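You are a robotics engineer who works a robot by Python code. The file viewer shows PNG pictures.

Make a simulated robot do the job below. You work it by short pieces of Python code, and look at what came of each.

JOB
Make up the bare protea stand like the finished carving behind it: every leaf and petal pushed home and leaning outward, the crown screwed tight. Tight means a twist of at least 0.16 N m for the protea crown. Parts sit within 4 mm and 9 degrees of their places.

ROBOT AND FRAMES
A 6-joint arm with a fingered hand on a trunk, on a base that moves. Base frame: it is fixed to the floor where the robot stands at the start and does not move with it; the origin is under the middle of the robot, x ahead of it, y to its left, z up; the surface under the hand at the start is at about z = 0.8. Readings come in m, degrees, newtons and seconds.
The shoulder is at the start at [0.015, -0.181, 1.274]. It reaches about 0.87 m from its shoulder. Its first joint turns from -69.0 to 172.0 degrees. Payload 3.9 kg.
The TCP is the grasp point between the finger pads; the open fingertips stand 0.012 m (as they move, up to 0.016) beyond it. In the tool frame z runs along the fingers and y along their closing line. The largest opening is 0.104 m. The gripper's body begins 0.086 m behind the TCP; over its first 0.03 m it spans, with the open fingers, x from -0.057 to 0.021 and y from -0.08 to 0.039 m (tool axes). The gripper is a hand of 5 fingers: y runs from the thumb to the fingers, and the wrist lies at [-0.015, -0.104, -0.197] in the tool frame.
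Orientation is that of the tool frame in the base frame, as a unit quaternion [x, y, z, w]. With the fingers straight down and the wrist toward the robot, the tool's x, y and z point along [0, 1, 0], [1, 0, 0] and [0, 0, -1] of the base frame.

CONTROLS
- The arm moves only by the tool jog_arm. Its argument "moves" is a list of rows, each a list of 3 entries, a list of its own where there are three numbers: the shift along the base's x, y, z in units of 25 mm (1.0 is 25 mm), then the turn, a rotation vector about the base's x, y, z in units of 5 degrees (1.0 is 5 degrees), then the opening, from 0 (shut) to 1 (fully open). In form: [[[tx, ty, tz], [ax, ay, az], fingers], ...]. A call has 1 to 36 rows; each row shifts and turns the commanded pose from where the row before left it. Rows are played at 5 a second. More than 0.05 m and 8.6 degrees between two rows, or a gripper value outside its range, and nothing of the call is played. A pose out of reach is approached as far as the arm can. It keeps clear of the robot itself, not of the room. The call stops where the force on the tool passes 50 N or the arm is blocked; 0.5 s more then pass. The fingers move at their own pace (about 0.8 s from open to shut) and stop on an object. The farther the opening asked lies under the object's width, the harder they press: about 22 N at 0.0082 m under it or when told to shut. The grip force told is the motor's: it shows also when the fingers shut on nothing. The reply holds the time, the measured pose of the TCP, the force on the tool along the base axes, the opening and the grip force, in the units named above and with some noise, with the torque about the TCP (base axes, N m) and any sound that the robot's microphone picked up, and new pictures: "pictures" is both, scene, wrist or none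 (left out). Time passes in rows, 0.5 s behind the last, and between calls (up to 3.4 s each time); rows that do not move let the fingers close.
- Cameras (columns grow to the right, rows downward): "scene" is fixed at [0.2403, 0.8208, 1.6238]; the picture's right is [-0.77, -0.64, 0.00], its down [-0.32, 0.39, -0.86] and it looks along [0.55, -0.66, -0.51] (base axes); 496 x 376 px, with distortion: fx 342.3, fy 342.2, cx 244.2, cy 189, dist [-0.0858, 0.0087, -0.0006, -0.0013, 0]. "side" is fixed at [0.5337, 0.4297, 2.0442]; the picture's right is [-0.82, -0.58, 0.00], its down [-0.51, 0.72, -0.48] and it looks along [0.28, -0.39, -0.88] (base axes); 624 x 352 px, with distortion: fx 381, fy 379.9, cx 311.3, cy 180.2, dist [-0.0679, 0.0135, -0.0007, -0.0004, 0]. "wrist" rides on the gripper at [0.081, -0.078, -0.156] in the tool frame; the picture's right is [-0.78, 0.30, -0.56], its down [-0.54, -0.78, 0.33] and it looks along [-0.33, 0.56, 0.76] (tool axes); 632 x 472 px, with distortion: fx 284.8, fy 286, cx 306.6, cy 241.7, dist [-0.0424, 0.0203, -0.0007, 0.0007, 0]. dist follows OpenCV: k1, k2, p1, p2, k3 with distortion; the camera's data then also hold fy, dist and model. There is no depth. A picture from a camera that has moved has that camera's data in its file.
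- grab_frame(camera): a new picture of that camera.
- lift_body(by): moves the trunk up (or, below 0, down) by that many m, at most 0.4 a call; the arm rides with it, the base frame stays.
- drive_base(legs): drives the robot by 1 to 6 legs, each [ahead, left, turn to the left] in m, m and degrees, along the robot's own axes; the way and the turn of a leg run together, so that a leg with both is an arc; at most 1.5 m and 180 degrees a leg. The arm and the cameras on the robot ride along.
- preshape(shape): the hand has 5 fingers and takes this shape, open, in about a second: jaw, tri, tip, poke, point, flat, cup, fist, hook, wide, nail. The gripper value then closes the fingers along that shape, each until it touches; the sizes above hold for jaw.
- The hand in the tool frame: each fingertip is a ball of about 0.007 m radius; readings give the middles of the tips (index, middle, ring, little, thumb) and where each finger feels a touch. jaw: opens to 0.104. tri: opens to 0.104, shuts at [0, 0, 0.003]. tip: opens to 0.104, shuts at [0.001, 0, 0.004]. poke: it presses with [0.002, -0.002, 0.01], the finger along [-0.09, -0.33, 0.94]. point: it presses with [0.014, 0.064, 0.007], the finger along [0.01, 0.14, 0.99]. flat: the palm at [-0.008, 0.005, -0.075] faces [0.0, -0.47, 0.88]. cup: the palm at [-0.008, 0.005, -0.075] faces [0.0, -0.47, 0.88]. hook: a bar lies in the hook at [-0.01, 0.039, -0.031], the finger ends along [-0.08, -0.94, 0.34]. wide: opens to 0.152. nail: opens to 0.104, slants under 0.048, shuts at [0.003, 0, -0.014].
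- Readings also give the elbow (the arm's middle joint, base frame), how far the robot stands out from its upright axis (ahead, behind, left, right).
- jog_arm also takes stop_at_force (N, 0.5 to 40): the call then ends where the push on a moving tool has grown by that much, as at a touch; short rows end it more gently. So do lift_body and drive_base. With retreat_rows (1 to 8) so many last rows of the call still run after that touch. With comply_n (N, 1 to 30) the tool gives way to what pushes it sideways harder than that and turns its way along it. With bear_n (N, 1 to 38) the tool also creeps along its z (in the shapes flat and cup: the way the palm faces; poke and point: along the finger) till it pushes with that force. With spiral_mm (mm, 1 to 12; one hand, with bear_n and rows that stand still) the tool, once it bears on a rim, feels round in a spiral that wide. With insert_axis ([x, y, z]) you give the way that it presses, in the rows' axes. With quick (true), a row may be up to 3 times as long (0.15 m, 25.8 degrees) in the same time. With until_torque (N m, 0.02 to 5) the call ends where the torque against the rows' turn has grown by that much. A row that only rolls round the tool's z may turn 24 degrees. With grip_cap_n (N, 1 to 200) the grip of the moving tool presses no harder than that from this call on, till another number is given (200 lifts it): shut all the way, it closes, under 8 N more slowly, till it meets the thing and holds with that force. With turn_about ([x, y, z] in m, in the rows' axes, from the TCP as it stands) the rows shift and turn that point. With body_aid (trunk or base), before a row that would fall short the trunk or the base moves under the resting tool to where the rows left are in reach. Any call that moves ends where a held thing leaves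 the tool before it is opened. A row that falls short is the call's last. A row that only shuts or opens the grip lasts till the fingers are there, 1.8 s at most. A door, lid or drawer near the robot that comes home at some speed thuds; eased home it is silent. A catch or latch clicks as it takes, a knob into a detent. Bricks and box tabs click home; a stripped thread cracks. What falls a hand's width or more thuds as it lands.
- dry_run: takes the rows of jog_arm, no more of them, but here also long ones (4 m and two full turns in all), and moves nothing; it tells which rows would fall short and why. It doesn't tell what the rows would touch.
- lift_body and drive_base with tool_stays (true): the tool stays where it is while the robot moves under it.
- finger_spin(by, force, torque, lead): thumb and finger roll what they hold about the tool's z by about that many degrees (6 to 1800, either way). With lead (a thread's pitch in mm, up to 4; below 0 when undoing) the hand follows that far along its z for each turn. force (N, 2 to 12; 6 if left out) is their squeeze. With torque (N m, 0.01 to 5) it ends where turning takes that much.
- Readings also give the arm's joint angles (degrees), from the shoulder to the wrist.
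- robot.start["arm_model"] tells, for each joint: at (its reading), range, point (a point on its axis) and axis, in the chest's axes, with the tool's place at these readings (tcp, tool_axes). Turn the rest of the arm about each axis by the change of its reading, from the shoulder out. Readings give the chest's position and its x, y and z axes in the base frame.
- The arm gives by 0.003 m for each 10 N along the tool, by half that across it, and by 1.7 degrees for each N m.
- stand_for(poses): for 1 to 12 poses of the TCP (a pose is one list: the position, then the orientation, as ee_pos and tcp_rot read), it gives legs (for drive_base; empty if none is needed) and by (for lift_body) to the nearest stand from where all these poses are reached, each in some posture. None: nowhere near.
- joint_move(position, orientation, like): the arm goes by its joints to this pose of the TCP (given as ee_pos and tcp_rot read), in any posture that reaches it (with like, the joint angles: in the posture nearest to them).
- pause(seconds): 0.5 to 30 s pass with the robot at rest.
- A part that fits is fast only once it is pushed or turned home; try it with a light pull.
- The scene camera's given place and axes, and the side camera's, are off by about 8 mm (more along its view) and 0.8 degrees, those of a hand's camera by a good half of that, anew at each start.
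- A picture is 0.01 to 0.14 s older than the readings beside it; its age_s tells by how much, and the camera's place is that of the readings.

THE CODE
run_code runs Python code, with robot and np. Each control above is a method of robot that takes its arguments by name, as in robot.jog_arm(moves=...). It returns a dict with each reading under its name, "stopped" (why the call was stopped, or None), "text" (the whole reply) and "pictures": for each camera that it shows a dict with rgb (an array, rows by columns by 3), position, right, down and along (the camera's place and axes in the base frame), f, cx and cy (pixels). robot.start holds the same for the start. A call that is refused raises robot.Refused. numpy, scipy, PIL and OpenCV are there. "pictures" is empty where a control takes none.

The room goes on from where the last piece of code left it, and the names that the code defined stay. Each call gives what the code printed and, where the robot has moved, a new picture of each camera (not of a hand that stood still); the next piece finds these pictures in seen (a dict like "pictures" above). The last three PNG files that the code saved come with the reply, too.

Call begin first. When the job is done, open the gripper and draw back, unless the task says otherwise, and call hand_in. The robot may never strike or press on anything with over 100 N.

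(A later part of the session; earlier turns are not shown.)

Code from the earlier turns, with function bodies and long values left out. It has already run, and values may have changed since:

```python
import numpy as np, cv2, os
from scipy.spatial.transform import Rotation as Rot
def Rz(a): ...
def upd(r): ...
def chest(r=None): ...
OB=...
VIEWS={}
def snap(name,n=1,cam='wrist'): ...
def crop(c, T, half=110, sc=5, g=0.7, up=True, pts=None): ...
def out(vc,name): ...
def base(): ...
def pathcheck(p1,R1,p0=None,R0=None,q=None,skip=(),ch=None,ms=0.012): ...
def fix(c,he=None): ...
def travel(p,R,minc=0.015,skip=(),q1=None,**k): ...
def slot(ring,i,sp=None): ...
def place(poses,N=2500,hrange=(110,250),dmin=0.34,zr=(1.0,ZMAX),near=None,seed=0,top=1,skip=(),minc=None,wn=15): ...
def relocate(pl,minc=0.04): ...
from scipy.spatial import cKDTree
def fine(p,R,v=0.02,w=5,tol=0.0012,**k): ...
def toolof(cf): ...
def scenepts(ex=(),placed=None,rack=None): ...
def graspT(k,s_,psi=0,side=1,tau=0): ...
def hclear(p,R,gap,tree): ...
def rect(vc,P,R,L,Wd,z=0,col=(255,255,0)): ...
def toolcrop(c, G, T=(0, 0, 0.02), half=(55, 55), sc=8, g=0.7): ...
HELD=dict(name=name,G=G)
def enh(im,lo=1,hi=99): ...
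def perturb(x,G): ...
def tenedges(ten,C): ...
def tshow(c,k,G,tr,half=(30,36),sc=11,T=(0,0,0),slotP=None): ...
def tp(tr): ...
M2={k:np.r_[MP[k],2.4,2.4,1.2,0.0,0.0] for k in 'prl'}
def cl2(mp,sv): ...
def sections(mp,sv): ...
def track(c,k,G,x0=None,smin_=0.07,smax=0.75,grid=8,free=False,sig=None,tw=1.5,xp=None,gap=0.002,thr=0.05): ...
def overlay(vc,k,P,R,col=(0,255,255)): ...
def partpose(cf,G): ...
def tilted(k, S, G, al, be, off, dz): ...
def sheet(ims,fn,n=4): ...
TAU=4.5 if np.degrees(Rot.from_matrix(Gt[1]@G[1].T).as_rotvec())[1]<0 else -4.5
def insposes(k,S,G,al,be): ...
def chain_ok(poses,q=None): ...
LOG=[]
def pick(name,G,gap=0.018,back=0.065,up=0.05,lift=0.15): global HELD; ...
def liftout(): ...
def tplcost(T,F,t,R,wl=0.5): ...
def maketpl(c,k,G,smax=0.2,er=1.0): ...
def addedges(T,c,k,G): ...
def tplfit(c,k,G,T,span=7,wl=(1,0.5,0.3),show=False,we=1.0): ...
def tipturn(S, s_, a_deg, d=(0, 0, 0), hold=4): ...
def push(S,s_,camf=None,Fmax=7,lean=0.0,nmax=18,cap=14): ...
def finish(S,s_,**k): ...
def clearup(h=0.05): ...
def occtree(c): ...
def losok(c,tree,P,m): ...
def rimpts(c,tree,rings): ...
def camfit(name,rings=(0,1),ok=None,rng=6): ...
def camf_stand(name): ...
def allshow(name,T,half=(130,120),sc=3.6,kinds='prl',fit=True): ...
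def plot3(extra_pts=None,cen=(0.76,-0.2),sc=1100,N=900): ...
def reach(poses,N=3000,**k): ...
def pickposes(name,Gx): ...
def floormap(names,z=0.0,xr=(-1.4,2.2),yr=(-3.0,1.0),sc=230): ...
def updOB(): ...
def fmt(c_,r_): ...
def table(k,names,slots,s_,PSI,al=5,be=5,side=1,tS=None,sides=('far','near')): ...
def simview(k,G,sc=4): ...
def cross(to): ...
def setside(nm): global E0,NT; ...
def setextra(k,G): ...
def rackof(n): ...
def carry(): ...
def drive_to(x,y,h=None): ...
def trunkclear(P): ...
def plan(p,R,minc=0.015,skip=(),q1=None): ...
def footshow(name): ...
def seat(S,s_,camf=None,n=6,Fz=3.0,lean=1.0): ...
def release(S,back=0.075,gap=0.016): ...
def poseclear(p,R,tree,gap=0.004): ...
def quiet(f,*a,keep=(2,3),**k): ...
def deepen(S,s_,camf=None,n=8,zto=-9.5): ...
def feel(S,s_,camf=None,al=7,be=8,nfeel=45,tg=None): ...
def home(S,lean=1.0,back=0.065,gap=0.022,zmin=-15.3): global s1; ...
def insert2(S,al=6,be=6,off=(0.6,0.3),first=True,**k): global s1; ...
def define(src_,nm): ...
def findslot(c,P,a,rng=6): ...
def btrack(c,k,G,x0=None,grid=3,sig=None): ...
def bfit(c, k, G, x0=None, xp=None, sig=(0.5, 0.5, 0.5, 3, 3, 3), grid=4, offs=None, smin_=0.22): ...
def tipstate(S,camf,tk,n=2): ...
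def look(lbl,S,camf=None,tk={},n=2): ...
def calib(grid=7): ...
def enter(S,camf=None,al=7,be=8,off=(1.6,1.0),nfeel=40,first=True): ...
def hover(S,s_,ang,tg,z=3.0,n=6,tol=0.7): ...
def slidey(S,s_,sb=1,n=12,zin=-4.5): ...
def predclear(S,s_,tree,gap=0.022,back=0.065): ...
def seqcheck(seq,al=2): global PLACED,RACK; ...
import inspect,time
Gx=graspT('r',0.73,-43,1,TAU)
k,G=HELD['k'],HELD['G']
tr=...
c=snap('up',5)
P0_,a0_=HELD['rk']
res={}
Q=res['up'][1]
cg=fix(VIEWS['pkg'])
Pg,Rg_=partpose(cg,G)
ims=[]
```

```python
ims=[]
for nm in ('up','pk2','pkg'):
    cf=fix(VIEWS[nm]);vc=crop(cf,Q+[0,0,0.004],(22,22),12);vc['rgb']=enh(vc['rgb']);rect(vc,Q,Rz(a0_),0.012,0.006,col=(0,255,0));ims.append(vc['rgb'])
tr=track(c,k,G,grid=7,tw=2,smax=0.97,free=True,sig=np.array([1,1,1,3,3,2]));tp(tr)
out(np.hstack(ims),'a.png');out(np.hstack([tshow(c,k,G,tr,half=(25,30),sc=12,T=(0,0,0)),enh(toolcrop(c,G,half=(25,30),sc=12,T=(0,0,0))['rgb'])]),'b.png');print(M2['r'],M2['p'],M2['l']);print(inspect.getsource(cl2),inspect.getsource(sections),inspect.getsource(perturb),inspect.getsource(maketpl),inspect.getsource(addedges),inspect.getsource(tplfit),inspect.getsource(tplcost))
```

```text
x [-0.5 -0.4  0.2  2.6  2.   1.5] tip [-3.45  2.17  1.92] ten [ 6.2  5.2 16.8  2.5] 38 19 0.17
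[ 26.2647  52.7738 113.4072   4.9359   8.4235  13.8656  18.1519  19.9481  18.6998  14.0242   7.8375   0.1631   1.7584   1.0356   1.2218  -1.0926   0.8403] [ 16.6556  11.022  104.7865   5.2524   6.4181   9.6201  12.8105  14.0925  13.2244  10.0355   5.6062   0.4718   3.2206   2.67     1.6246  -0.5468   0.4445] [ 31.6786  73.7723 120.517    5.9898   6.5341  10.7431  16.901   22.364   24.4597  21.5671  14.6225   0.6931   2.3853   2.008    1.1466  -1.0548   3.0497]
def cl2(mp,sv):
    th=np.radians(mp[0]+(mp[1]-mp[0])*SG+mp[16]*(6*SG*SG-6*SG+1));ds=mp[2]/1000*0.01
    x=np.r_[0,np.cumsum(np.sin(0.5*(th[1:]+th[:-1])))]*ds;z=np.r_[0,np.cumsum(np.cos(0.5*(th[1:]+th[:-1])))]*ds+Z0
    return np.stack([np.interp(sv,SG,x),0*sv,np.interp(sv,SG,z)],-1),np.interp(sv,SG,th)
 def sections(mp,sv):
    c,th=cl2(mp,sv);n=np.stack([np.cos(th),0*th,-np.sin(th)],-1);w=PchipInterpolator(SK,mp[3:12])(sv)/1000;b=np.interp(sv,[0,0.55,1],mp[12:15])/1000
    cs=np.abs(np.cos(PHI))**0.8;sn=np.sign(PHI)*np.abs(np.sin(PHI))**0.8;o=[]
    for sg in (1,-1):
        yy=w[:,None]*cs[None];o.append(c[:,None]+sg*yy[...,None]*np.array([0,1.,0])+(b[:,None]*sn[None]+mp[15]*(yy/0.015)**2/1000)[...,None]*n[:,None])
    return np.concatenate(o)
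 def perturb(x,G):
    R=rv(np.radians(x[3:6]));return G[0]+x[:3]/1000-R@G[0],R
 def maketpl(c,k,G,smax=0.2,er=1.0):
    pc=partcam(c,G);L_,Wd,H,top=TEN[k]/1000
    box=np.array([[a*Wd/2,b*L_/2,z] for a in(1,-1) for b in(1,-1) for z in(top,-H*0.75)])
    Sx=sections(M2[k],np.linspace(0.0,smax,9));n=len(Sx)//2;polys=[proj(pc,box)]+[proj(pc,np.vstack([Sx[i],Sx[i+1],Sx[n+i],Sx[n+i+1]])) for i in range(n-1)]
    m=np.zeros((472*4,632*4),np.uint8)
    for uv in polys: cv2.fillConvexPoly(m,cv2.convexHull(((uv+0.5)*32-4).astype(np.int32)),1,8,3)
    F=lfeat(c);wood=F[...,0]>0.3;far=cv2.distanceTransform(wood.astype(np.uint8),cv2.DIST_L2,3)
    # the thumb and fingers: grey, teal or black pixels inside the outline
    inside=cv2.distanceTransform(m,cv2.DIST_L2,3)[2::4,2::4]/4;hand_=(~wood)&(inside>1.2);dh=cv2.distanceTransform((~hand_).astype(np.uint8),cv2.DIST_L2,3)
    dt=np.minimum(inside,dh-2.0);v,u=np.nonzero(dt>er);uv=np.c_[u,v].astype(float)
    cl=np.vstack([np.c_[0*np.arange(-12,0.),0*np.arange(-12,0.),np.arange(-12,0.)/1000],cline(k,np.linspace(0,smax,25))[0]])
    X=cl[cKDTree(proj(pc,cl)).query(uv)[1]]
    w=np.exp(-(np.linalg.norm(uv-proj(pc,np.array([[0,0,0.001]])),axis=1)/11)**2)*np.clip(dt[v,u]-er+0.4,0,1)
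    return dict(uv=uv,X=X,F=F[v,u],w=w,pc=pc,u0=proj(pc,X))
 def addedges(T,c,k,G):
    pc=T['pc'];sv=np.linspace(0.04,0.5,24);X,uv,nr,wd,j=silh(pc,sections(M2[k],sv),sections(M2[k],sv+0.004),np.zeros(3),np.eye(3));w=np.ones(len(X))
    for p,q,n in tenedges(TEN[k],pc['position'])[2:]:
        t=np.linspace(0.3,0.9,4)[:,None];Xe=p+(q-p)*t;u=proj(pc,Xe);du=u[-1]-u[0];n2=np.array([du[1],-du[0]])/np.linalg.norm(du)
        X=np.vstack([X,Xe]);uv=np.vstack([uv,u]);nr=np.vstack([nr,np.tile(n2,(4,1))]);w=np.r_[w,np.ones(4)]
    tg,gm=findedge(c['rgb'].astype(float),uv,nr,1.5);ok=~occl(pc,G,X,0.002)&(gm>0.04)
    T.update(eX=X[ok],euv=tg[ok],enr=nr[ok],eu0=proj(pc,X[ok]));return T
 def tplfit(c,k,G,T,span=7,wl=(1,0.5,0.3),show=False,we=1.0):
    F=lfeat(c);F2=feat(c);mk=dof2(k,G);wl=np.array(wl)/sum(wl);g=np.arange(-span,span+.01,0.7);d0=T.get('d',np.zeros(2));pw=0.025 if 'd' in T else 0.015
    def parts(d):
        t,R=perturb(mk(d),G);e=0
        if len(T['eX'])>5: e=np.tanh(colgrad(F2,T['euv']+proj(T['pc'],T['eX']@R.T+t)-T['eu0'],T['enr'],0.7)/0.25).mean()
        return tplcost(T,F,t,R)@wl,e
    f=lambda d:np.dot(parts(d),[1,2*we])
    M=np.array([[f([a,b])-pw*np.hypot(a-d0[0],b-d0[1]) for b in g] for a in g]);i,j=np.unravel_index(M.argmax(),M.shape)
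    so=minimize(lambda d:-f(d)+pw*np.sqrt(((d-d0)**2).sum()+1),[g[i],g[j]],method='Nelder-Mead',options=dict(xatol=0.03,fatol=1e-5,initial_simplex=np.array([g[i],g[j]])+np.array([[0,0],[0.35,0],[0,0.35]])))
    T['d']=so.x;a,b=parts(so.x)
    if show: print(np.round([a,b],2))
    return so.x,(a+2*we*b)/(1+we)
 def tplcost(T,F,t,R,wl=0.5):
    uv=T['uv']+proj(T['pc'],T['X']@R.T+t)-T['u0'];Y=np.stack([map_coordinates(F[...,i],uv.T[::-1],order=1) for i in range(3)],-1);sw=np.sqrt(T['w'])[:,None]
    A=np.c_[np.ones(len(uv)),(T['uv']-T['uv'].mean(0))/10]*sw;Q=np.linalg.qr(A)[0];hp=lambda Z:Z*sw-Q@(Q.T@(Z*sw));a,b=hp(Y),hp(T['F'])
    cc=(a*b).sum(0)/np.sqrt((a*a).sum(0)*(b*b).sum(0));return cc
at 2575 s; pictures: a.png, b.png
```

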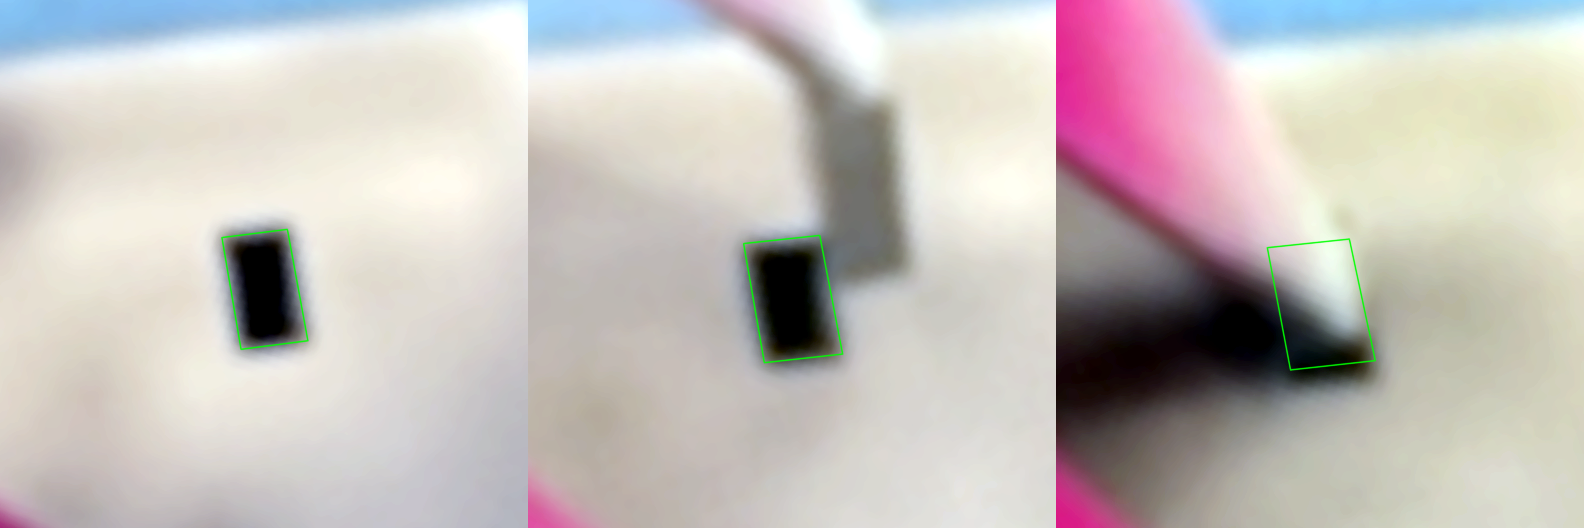

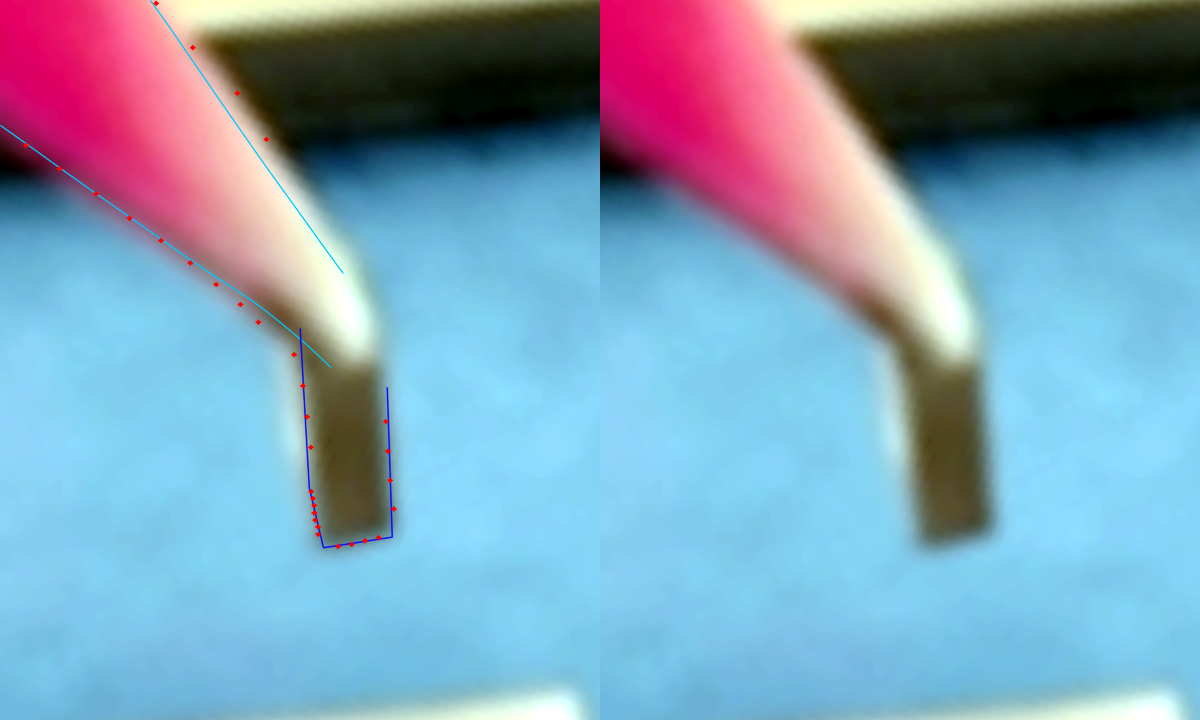

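```python
tenedges0=tenedges
def tenedges(ten,C):
    if not HELD.get('endface'): return tenedges0(ten,C)
    L_,Wd,H,top=np.array(ten)/1000;y=np.sign(C[1])*L_/2;A=lambda *a:np.array(a,float)
    return [(A(-Wd/2,y,-H),A(Wd/2,y,-H),5),(A(-Wd/2,y,-H),A(Wd/2,y,-H),5),(A(Wd/2,y,-H),A(Wd/2,y,-0.001),6),(A(-Wd/2,y,-H),A(-Wd/2,y,0.0),6)]
HELD['endface']=True
for xp in ([0,0,0,0,0,0],[-0.2,1.0,1.3,0,0,0]):
    tr=track(c,k,G,grid=7,tw=2,smax=0.97,free=True,sig=np.array([0.5,0.5,0.5,3,3,2]),xp=np.array(xp),x0=np.array(xp));tp(tr)
    tr=track(c,k,G,grid=7,tw=2,smax=0.97,free=False,sig=np.array([0.5,0.5,0.5,3,3,2]),xp=np.array(xp),x0=np.array(xp));tp(tr)
out(np.hstack([tshow(c,k,G,tr,half=(25,30),sc=12,T=(0,0,0)),tshow(c,k,G,tr,half=(50,60),sc=6,T=G[0]*0.5)]),'b.png')
```

```text
x [-0.4 -0.3  0.3  2.3  1.7  1.7] tip [-2.93  1.52  1.76] ten [ 9.1  5.6 15.7  2.5] 37 22 0.18
x [-0.4 -0.3  0.1  1.3  1.7  2.3] tip [-2.95 -0.35  1.54] ten [11.5  5.7 16.3  2.5] 38 22 0.23
x [-0.4  0.8  1.4  2.3  1.6  1.9] tip [-2.77  2.62  2.8 ] ten [ 8.7  5.6 15.7  2.5] 37 22 0.18
x [-0.3  0.9  1.1  1.3  1.7  2.6] tip [-2.77  0.5   2.57] ten [11.5  5.7 16.3  2.5] 37 22 0.27
at 2575 s; pictures: b.png
```

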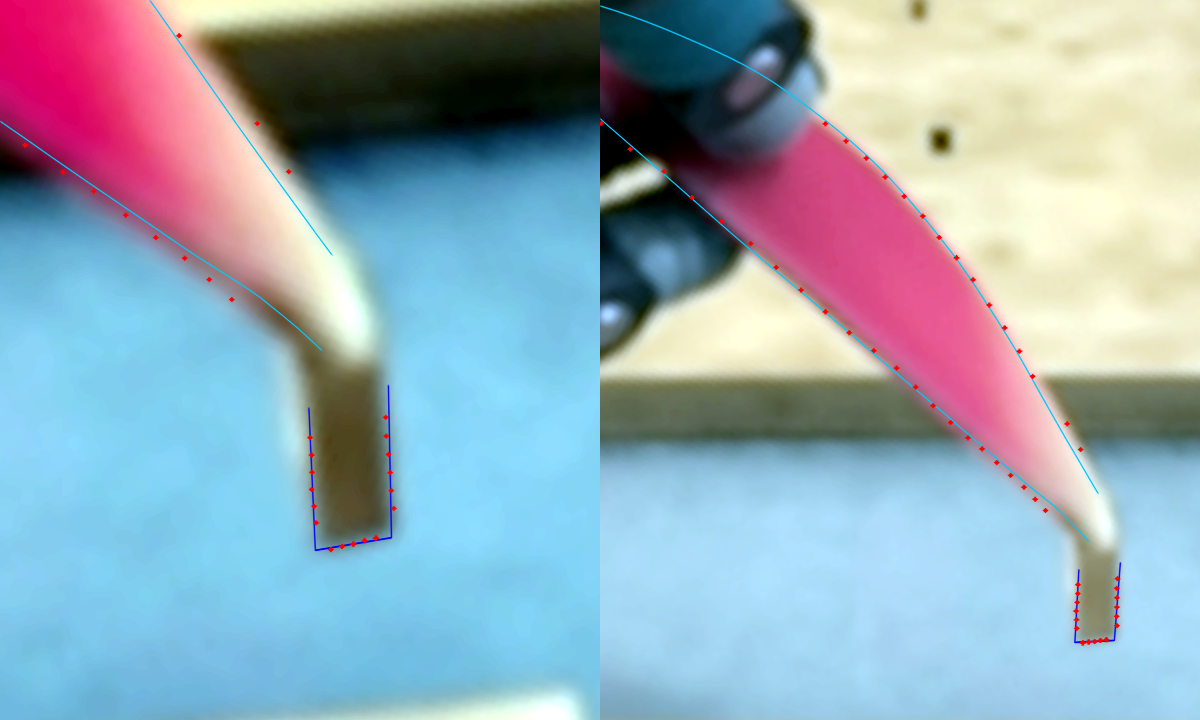

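```python
im=calib();out(im,'a.png')
SL=slot(1,3);updOB();tR=cKDTree(scenepts());Gc=HELD['Gc']
for off,dz in [((0,0),70),((0,0),50),((0,0),35),((5,0),35),((1,0),18),((1,0),7),((0,0),0)]:
    print(off,dz,poseclear(*tilted('r',SL,Gc,6,6,off,dz),tR),poseclear(*tilted('r',SL,Gc,2,6,off,dz),tR))
print(poseclear(*tilted('r',SL,Gc,0,0,(0,0),-17),tR))
print({k_:np.round(v,3) for k_,v in OB.items() if not k_.startswith('o')})
```

```text
cal x [-0.7 -0.6 -0.4  1.2  1.6  2.3] tip [-2.98 -0.78  0.96] ten [11.5  5.7 16.3  2.5] 46 22 0.23
(0, 0) 70 (50, 2, -9, 'op1') (52, 2, -6, 'op1')
(0, 0) 50 (36, 2, -9, 'op1') (40, 3, -6, 'op1')
(0, 0) 35 (29, 5, -9, 'op1') (34, 7, -6, 'op1')
(5, 0) 35 (34, 10, -4, 'op1') (35, 11, -4, 'model')
(1, 0) 18 (27, 12, -8, 'op1') (25, 13, -9, 'model')
(1, 0) 7 (26, 14, -17, 'stand') (20, 15, -18, 'stand')
(0, 0) 0 (25, 10, -23, 'stand') (20, 11, -22, 'stand')
(13, 1, -24, 'stand')
{'model': array([ 0.592, -0.273,  0.135,  1.125]), 'stand': array([ 0.885, -0.335,  0.08 ,  1.02 ]), 'card': array([ 0.3 , -0.95,  0.2 ,  1.08]), 'ribs': array([1.05, 0.72, 0.22, 1.  ]), 'card2': array([0.75, 0.65, 0.2 , 1.05]), 'crown': array([ 0.885, -0.335,  0.03 ,  1.095]), 'ml0': array([ 0.688, -0.201,  0.05 ,  0.917]), 'ml1': array([ 0.52 , -0.177,  0.05 ,  0.917]), 'ml2': array([ 0.496, -0.345,  0.05 ,  0.917]), 'ml3': array([ 0.664, -0.369,  0.05 ,  0.917]), 'cam': array([0.24, 0.82, 0.08, 1.72]), 'sl00': array([ 0.696, -0.806,  0.095,  1.   ]), 'sl01': array([ 0.635, -0.892,  0.095,  1.   ]), 'sl10': array([ 0.63 , -0.759,  0.095,  0.97 ]), 'sl11': array([ 0.569, -0.844,  0.095,  0.97 ]), 'sl20': array([ 0.565, -0.712,  0.095,  0.97 ]), 'sl21': array([ 0.504, -0.797,  0.095,  0.97 ]), 'sl30': array([ 0.499, -0.664,  0.095,  0.97 ]), 'sl31': array([ 0.438, -0.75 ,  0.095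,  0.97 ]), 'sl40': array([ 0.433, -0.617,  0.095,  0.97 ]), 'sl41': array([ 0.373, -0.703,  0.095,  0.97 ]), 'rackA': array([0.78 , 0.025, 0.16 , 0.825]), 'rackA2': array([0.63 , 0.065, 0.15 , 0.825]), 'rackB': array([1.03 , 0.26 , 0.15 , 0.825]), 'rackB2': array([0.87 , 0.3  , 0.14 , 0.825])}
at 2576 s; pictures: scene, wrist, side, a.png
```

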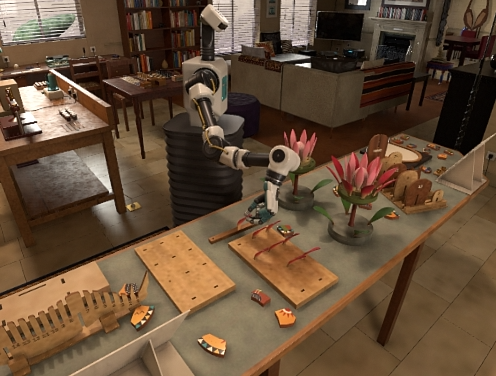

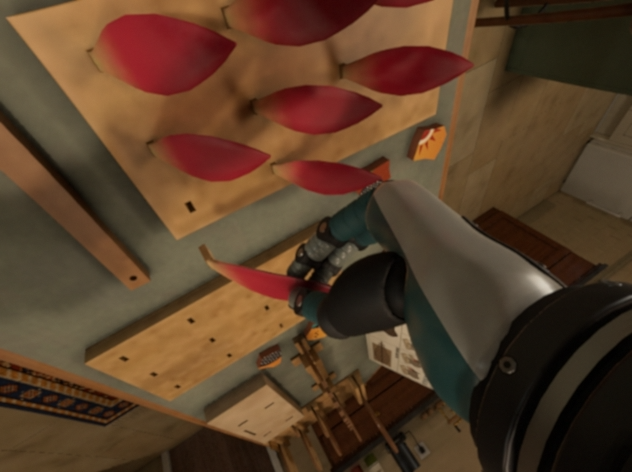

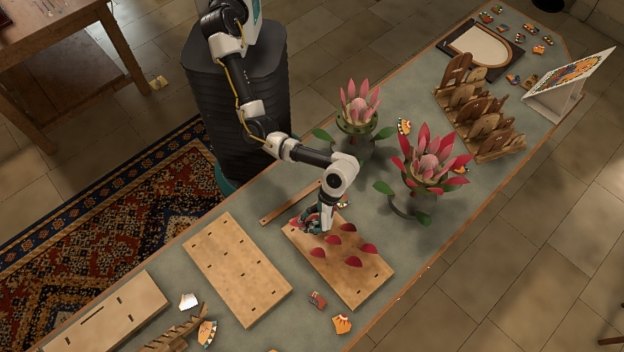

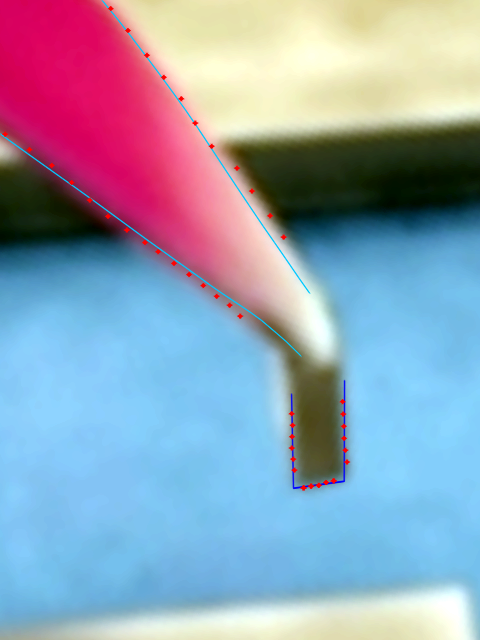

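```python
WAY=[((25,0),130),((22,0),90),((18,0),55),((10,0),32),((2,0),18)]
for off,dz in WAY: print(off,dz,poseclear(*tilted('r',SL,Gc,6,6,off,dz),tR))
wp=[tilted('r',SL,Gc,6,6,off,dz) for off,dz in WAY];ps=insposes('r',SL,Gc,6,6)[1:];pf=ps[-1]
pl=place(wp+ps+[(pf[0]-0.06*pf[1][:,2],pf[1])],N=6000,hrange=(90,280),wn=6,skip=('model',));print(pl and {k_:np.round(v,2) for k_,v in pl.items() if k_ in('S','b','base','z')},pl and pl.keys())
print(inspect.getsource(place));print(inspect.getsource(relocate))
```

```text
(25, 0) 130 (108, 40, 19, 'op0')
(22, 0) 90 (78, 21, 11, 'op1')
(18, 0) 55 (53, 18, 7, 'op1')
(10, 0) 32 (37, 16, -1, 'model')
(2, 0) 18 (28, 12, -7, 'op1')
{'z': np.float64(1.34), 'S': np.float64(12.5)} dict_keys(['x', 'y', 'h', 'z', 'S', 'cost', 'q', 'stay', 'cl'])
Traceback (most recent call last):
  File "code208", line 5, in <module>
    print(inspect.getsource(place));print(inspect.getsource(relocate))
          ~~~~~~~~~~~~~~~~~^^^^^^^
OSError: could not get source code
at 2576 s; pictures: none, as the robot has not moved
```

```python
print(pl['x'],pl['y'],pl['h'],pl['cl'])
relocate(pl);print(base(),chest()[0][2])
travel(*wp[0],minc=0.01);m=chain_ok(wp[1:]+ps);print('margin',m);assert m>0.5
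for w_ in wp[1:3]:
    print(pathcheck(*w_,skip=())[:2]);fine(*w_,stop_at_force=3)
LOG.clear();s1=look('hi',SL);sheet(LOG[-1:],'a.png',1)
cf=s1['cf'];out(allshow('i1',SL[0]+[0,0,0.02],half=(90,80),sc=4),'b.png')
```

```text
1.2784956098303568 -0.9215991037330109 186.89511405374986 (np.float64(0.07940009737036718), 'op6')
[   1.2659   -0.9094 -173.6   ] 1.344
margin 10.221066427686338
(True, (np.float64(0.04128474746069503), 'model'))
(True, (np.float64(0.0096056373892618), 'model'))
hi nom [18.6  0.6 56.1] tip [20.4 -2.1 55.2] ang [ 4.6 -7.1  0.9] F [-0.   0.1 -0.2] cc 1.4 (3, 12)
at 2596 s; pictures: scene, wrist, side, a.png, b.png
```

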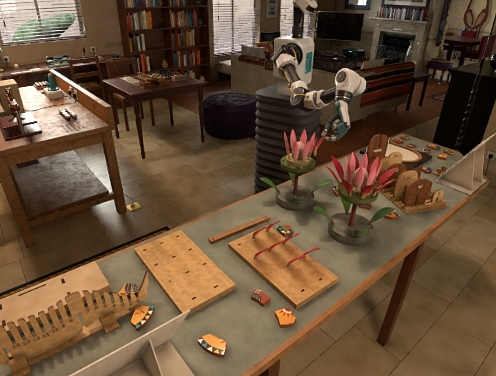

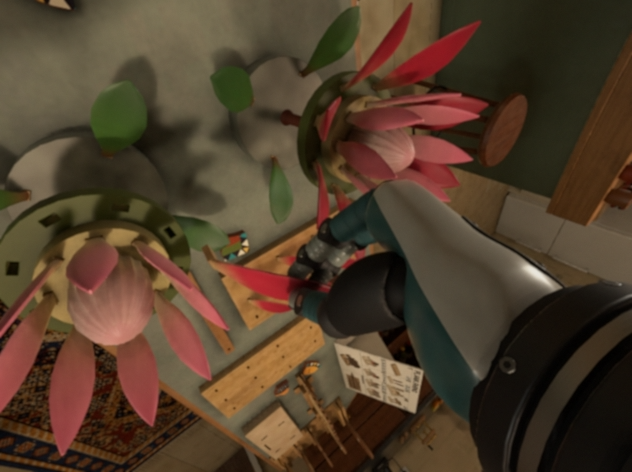

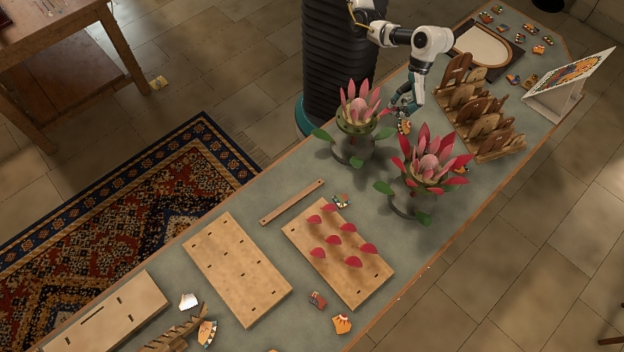

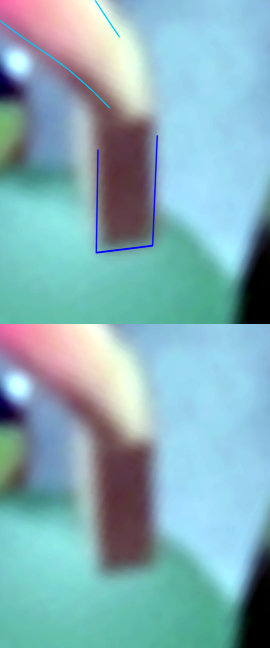

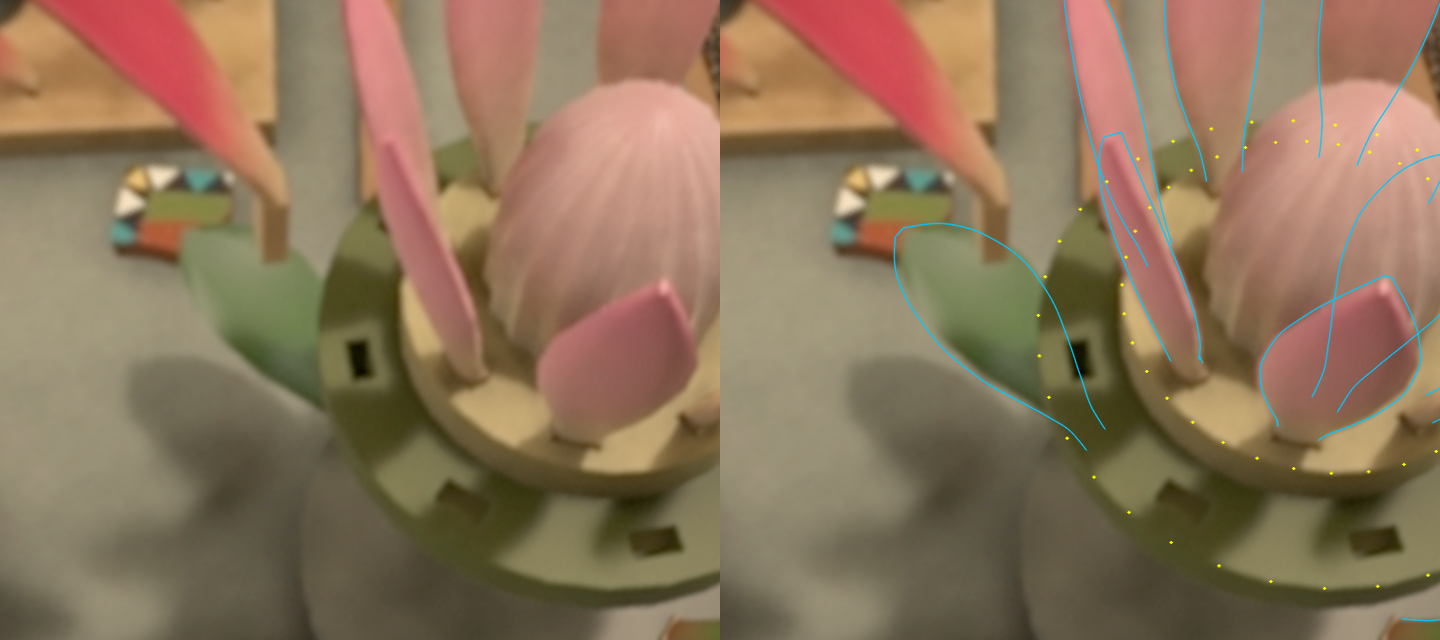

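```python
for w_ in wp[3:]: fine(*w_,stop_at_force=2.5)
s1=look('18',SL)
fine(*tilted('r',SL,Gc,6,6,(0.6,0.3),8),stop_at_force=2,v=0.005)
s1=look('8',SL);sheet(LOG[-2:],'a.png',2)
vc=crop(s1['cf'],SL[0]+[0,0,0.008],(30,26),12);vc['rgb']=enh(vc['rgb']);rect(vc,SL[0],Rz(SL[1]),0.012,0.006,col=(0,255,0));out(vc['rgb'],'b.png');print(s1['cam'])
```

```text
18 nom [ 0.7 -0.2 18.5] tip [ 3.  -2.6 17.4] ang [ 4.8 -7.5  0.9] F [ 0.2 -0.2  0.1] cc 1.39 (4, 13) 
8 nom [0.2 0.4 9.3] tip [ 2.6 -1.8  8.2] ang [ 4.9 -7.4  0.8] F [0.1 0.1 0.1] cc 1.38 (3, 14) 
[0.0067 0.1477 0.2198]
at 2602 s; pictures: scene, wrist, side, a.png, b.png
```

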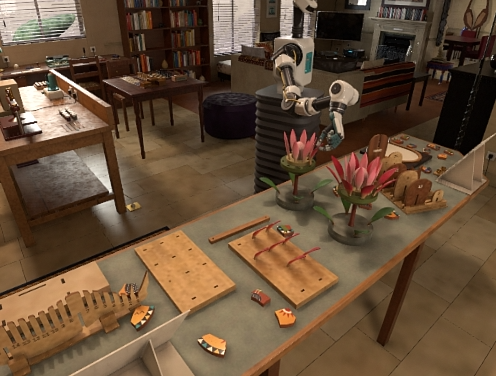

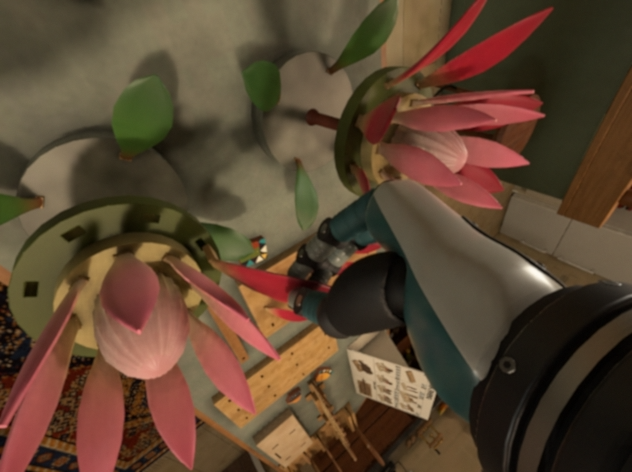

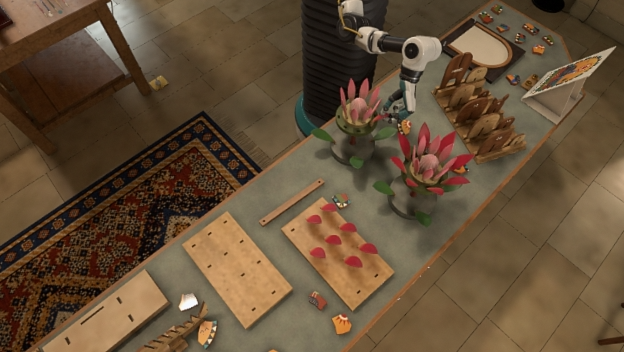

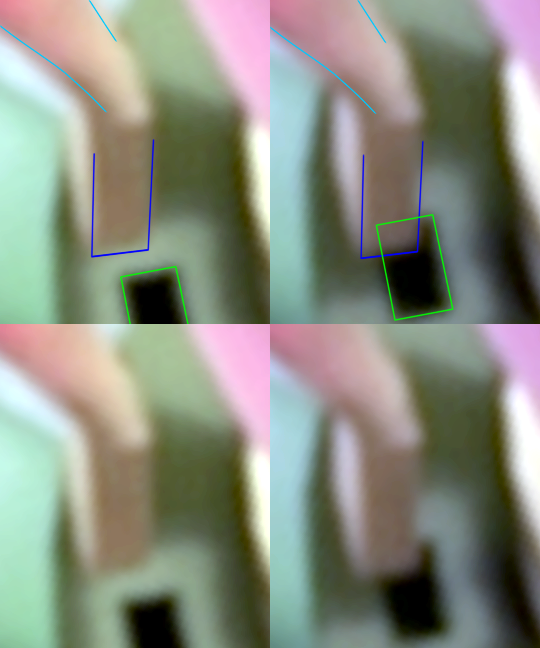

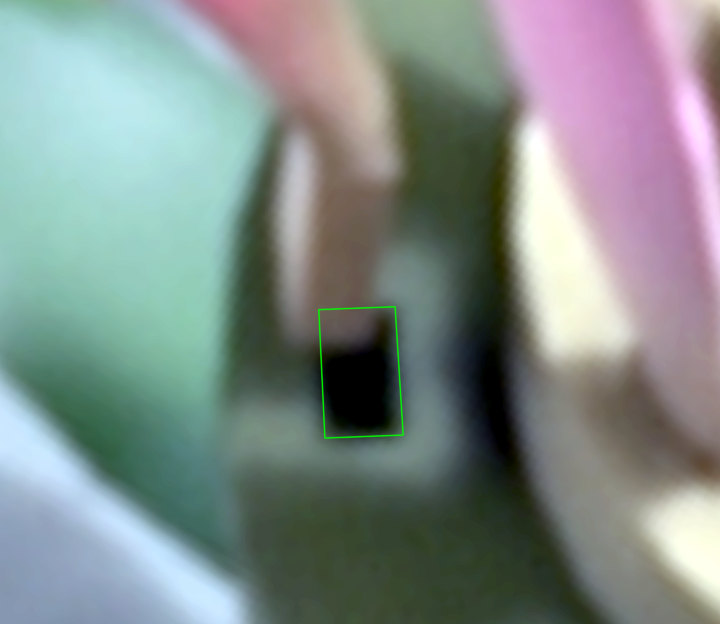

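```python
for dz in (8,0): print(poseclear(*tilted('r',SL,Gc,6,-6,(0.6,-0.3),dz),tR))
print(chain_ok([tilted('r',SL,Gc,6,-6,(0.6,-0.3),8),tilted('r',SL,Gc,0,0,(0,0),-17)]))
tipturn(SL,s1,(-10.5,1,0),(-1.5,1,0));
s1=quiet(enter,SL,None,6,-6,off=(0.6,0.3),first=False,nfeel=30,keep=(6,12));print(s1['ok']);sheet(LOG[-1::-2][::-1][-7:],'a.png',7)
```

```text
(22, 15, -17, 'stand')
(22, 10, -22, 'stand')
15.014414553342618
above nom [-3.6  0.7  9.9] tip [-1.3 -1.9  9.2] ang [-6.  -6.1  1.5] F [-0.1  0.1 -0. ] cc 1.33 (3, 15) 
above nom [-1.4  2.2  6. ] tip [ 1.  -0.5  5.3] ang [-6.1 -6.   1.5] F [ 0.1  0.  -0.5] cc 1.3 (3, 15) 
above nom [-2.1  0.7  3.5] tip [-2.3 -0.4  3.7] ang [-5.2 -4.5  1.1] F [ 0.  -0.4  0. ] cc 1.31 (3, 15) 
above nom [0.2 1.1 2.5] tip [-0.1 -0.   2.8] ang [-5.3 -4.5  1.1] F [-0.   0.1 -0.1] cc 1.32 (3, 16) 
feel nom [0.9 0.9 2.5] tip [ 2.2 -1.4  2.2] ang [-5.9 -5.5  1.5] F [-0.3  0.3 -0.4] cc 1.28 (3, 15) 
feel nom [-0.7  1.9  2. ] tip [ 0.6 -0.5  1.7] ang [-5.9 -5.5  1.4] F [-0.2 -0.2  0.1] cc 1.3 (3, 15) 
... 22 more
feel nom [-3.5  9.3 -4.4] tip [ 0.5 -0.8 -4.4] ang [-9.8 -6.8  3.5] F [0.7 0.2 1.6] cc 1.29 (3, 17) 
feel nom [-4.6 10.5 -3.4] tip [ 0.6 -0.  -3.9] ang [-10.   -7.5   3.6] F [ 0.  -0.1 -0.7] cc 1.3 (3, 18) 
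deep nom [-4.5 10.1 -3.5] tip [ 0.3 -0.4 -4.5] ang [-7.2 -5.1  4.1] F [ 0.5 -0.1  0.4] cc 1.3 (3, 16) 
deep nom [-5.3 10.6 -3.7] tip [ 0.1 -0.4 -5.4] ang [-5.1 -2.9  4.3] F [0.6 0.4 0.9] cc 1.32 (3, 17) 
deep nom [-4.2 12.  -4.7] tip [ 0.3 -0.5 -6.5] ang [-3.2 -0.4  4.8] F [0.7 0.1 1.1] cc 1.31 (3, 18) 
deep nom [-4.9 11.  -3.1] tip [ 0.2 -0.4 -5.8] ang [-0.8 -0.8  4.4] F [0.  0.1 0.1] cc 1.32 (3, 16) 
deep nom [-4.3 10.1 -4.3] tip [ 0.2 -0.5 -6.8] ang [-0.3 -0.5  4.2] F [0.  0.3 0.5] cc 1.32 (3, 17) 
deep nom [-4.2 10.3 -5.3] tip [ 0.1 -0.4 -7.7] ang [-0.4 -0.3  4.1] F [0.2 0.2 0.6] cc 1.3 (3, 16) 
deep nom [-4.8 11.  -5.6] tip [ 0.1 -0.7 -8.1] ang [-0.9 -0.7  4.5] F [ 1.2 -0.1  2.4] cc 1.29 (3, 16) 
deep nom [-4.9 10.9 -5.5] tip [ 0.2 -1.  -8.2] ang [-1.  -0.8  4.5] F [ 1.4 -0.1  2.6] cc 1.28 (3, 16) 
deep nom [-4.5 11.4 -6.2] tip [ 0.1 -0.8 -8.7] ang [-0.1 -0.7  4.5] F [1.4 0.3 2.3] cc 1.28 (3, 16) 
deep nom [-4.4 11.3 -6. ] tip [ 0.2 -0.8 -8.5] ang [-0.1 -0.7  4.5] F [ 0.9 -0.2  2. ] cc 1.26 (3, 16) 
True
at 2652 s; pictures: scene, wrist, side, a.png
```

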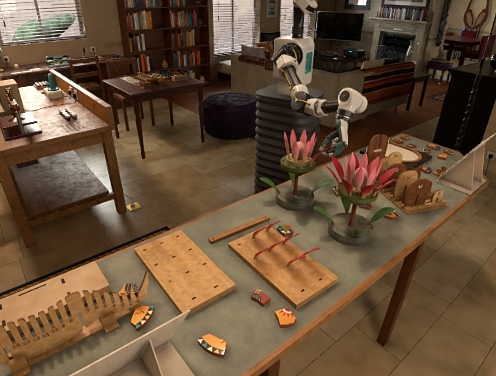

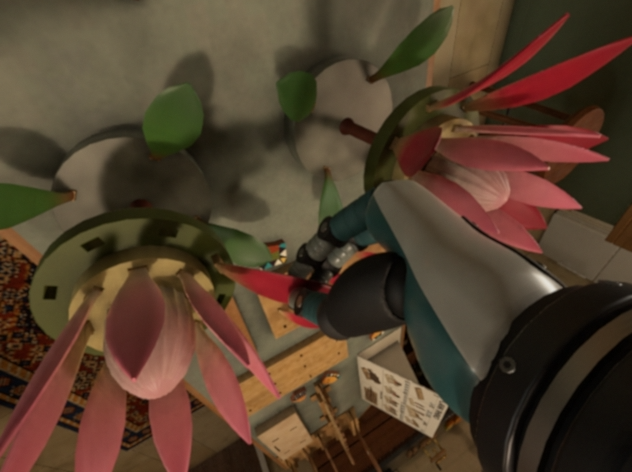

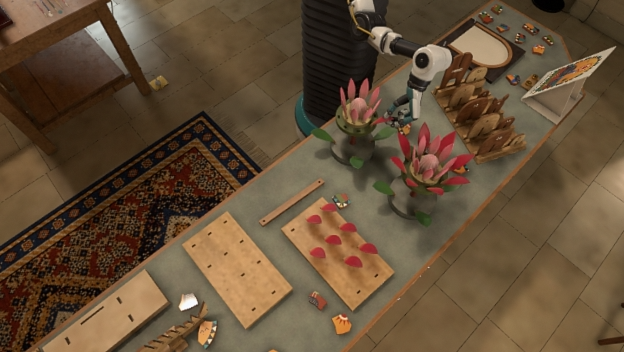

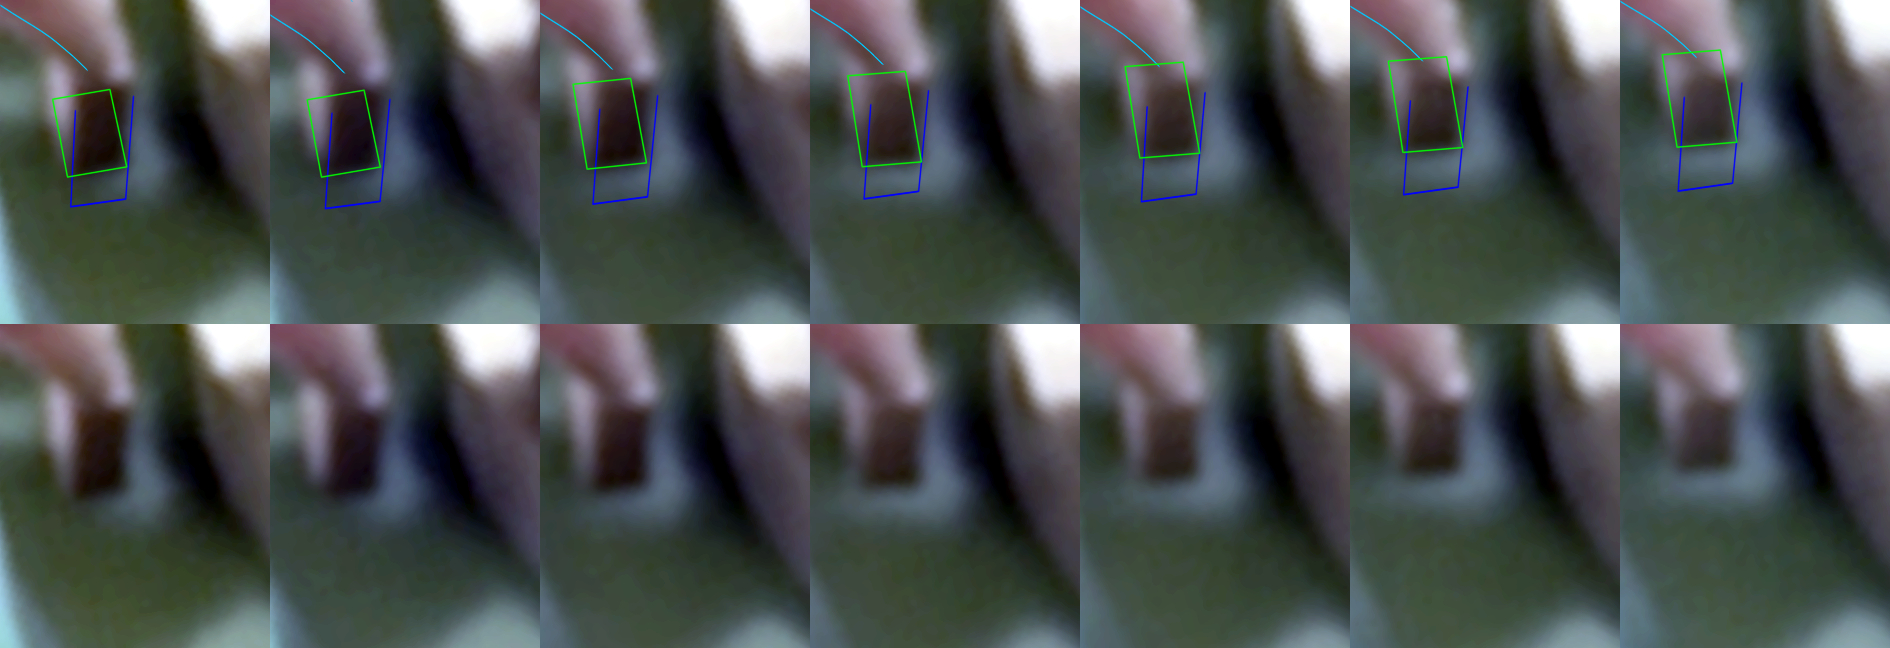

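```python
print(predclear(SL,s1,tR,gap=0.018,back=0.05))
tipturn(SL,s1,(0,0,-3),(0.3,0,0.5));s1=look('yaw',SL)
print(predclear(SL,s1,tR,gap=0.018,back=0.05))
vc=crop(s1['cf'],SL[0]+Rz(SL[1])@[0.03,0,0.045],(70,65),5);overlay(vc,'r',SL[0]+[0,0,(16.5+s1['tip'][2])/1000],Rz(SL[1]),col=(0,200,255));out(vc['rgb'],'b.png')
```

```text
[17, 11, 20, 17]
yaw nom [-4.5 10.8 -6.4] tip [ 0.  -0.9 -9.3] ang [ 0.2 -0.9  1.4] F [-0.  -0.5 -0.6] cc 1.25 (4, 15) 
[13, 7, 17, 15]
at 2653 s; pictures: scene, wrist, side, b.png
```

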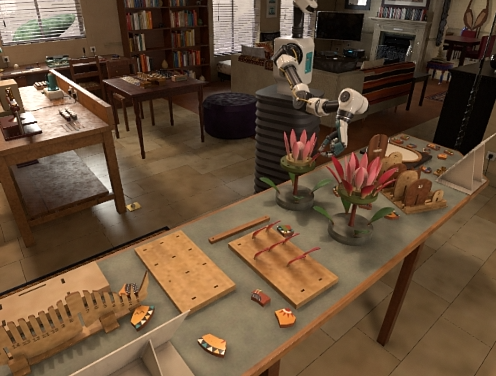

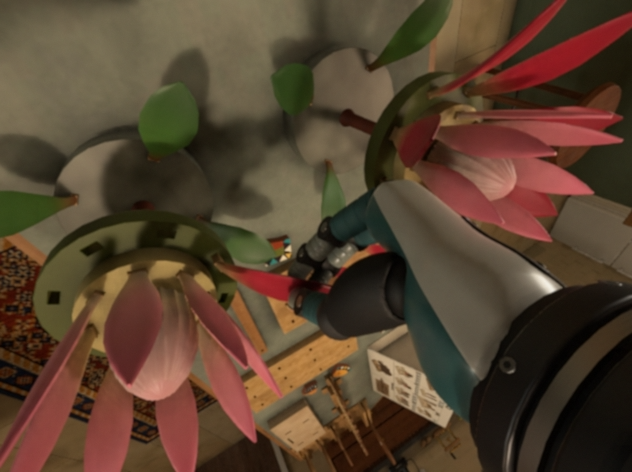

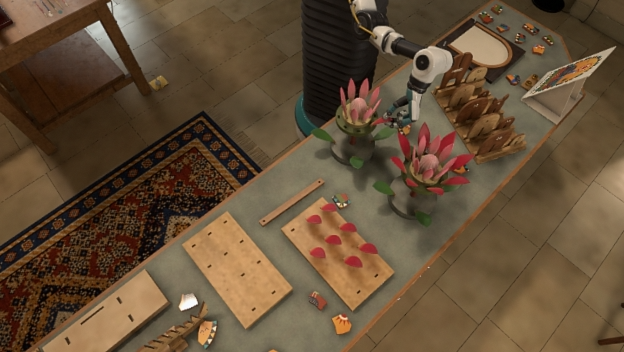

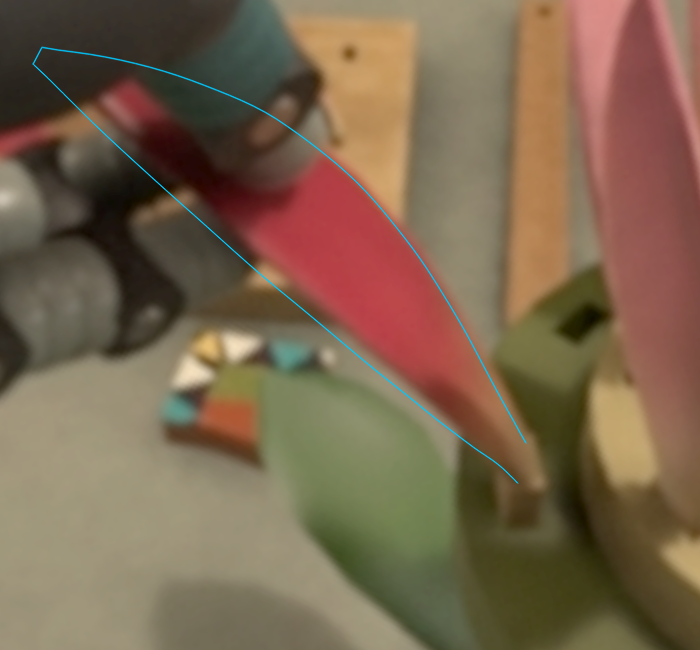

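```python
s1=push(SL,s1,None,Fmax=2.5,lean=0.5,cap=10,nmax=9);sheet(LOG[-7:],'a.png',7);print(hclear(*toolof(s1['cf']),0.004,tR))
```

```text
push nom [-3.5 10.3 -8.6] tip [  0.3  -0.5 -11.1] ang [ 0.7 -0.5  1.2] F [ 0.3 -0.2  0.3] cc 1.2 (4, 17) 
push nom [ -5.2  10.8 -10.2] tip [ -0.1  -0.2 -13.4] ang [ 0.4 -1.3  1.2] F [-0.1 -0.  -0.1] cc 1.17 (4, 16) 
push nom [ -4.1  11.6 -13.2] tip [ -3.5  10.2 -13.7] ang [ 5.3  1.6 -1.5] F [ 0.7 -0.2  0.7] cc 1.01 (4, 18) 
push nom [ -3.5  11.1 -14.3] tip [ -3.7  10.8 -14.2] ang [ 5.9  2.1 -1.8] F [ 0.3 -0.1  0.7] cc 1.03 (4, 18) 
push nom [ -3.4  11.1 -14.7] tip [ -3.7  10.3 -14.6] ang [ 5.6  2.2 -1.6] F [ 1.1 -0.2  2. ] cc 1.05 (4, 18) 
push nom [ -2.9  11.2 -15.5] tip [ -3.9  10.2 -14.9] ang [ 5.5  2.7 -1.6] F [ 1.9 -0.2  3.4] cc 1.03 (4, 18) 
0.007474512941522031
at 2659 s; pictures: scene, wrist, side, a.png
```

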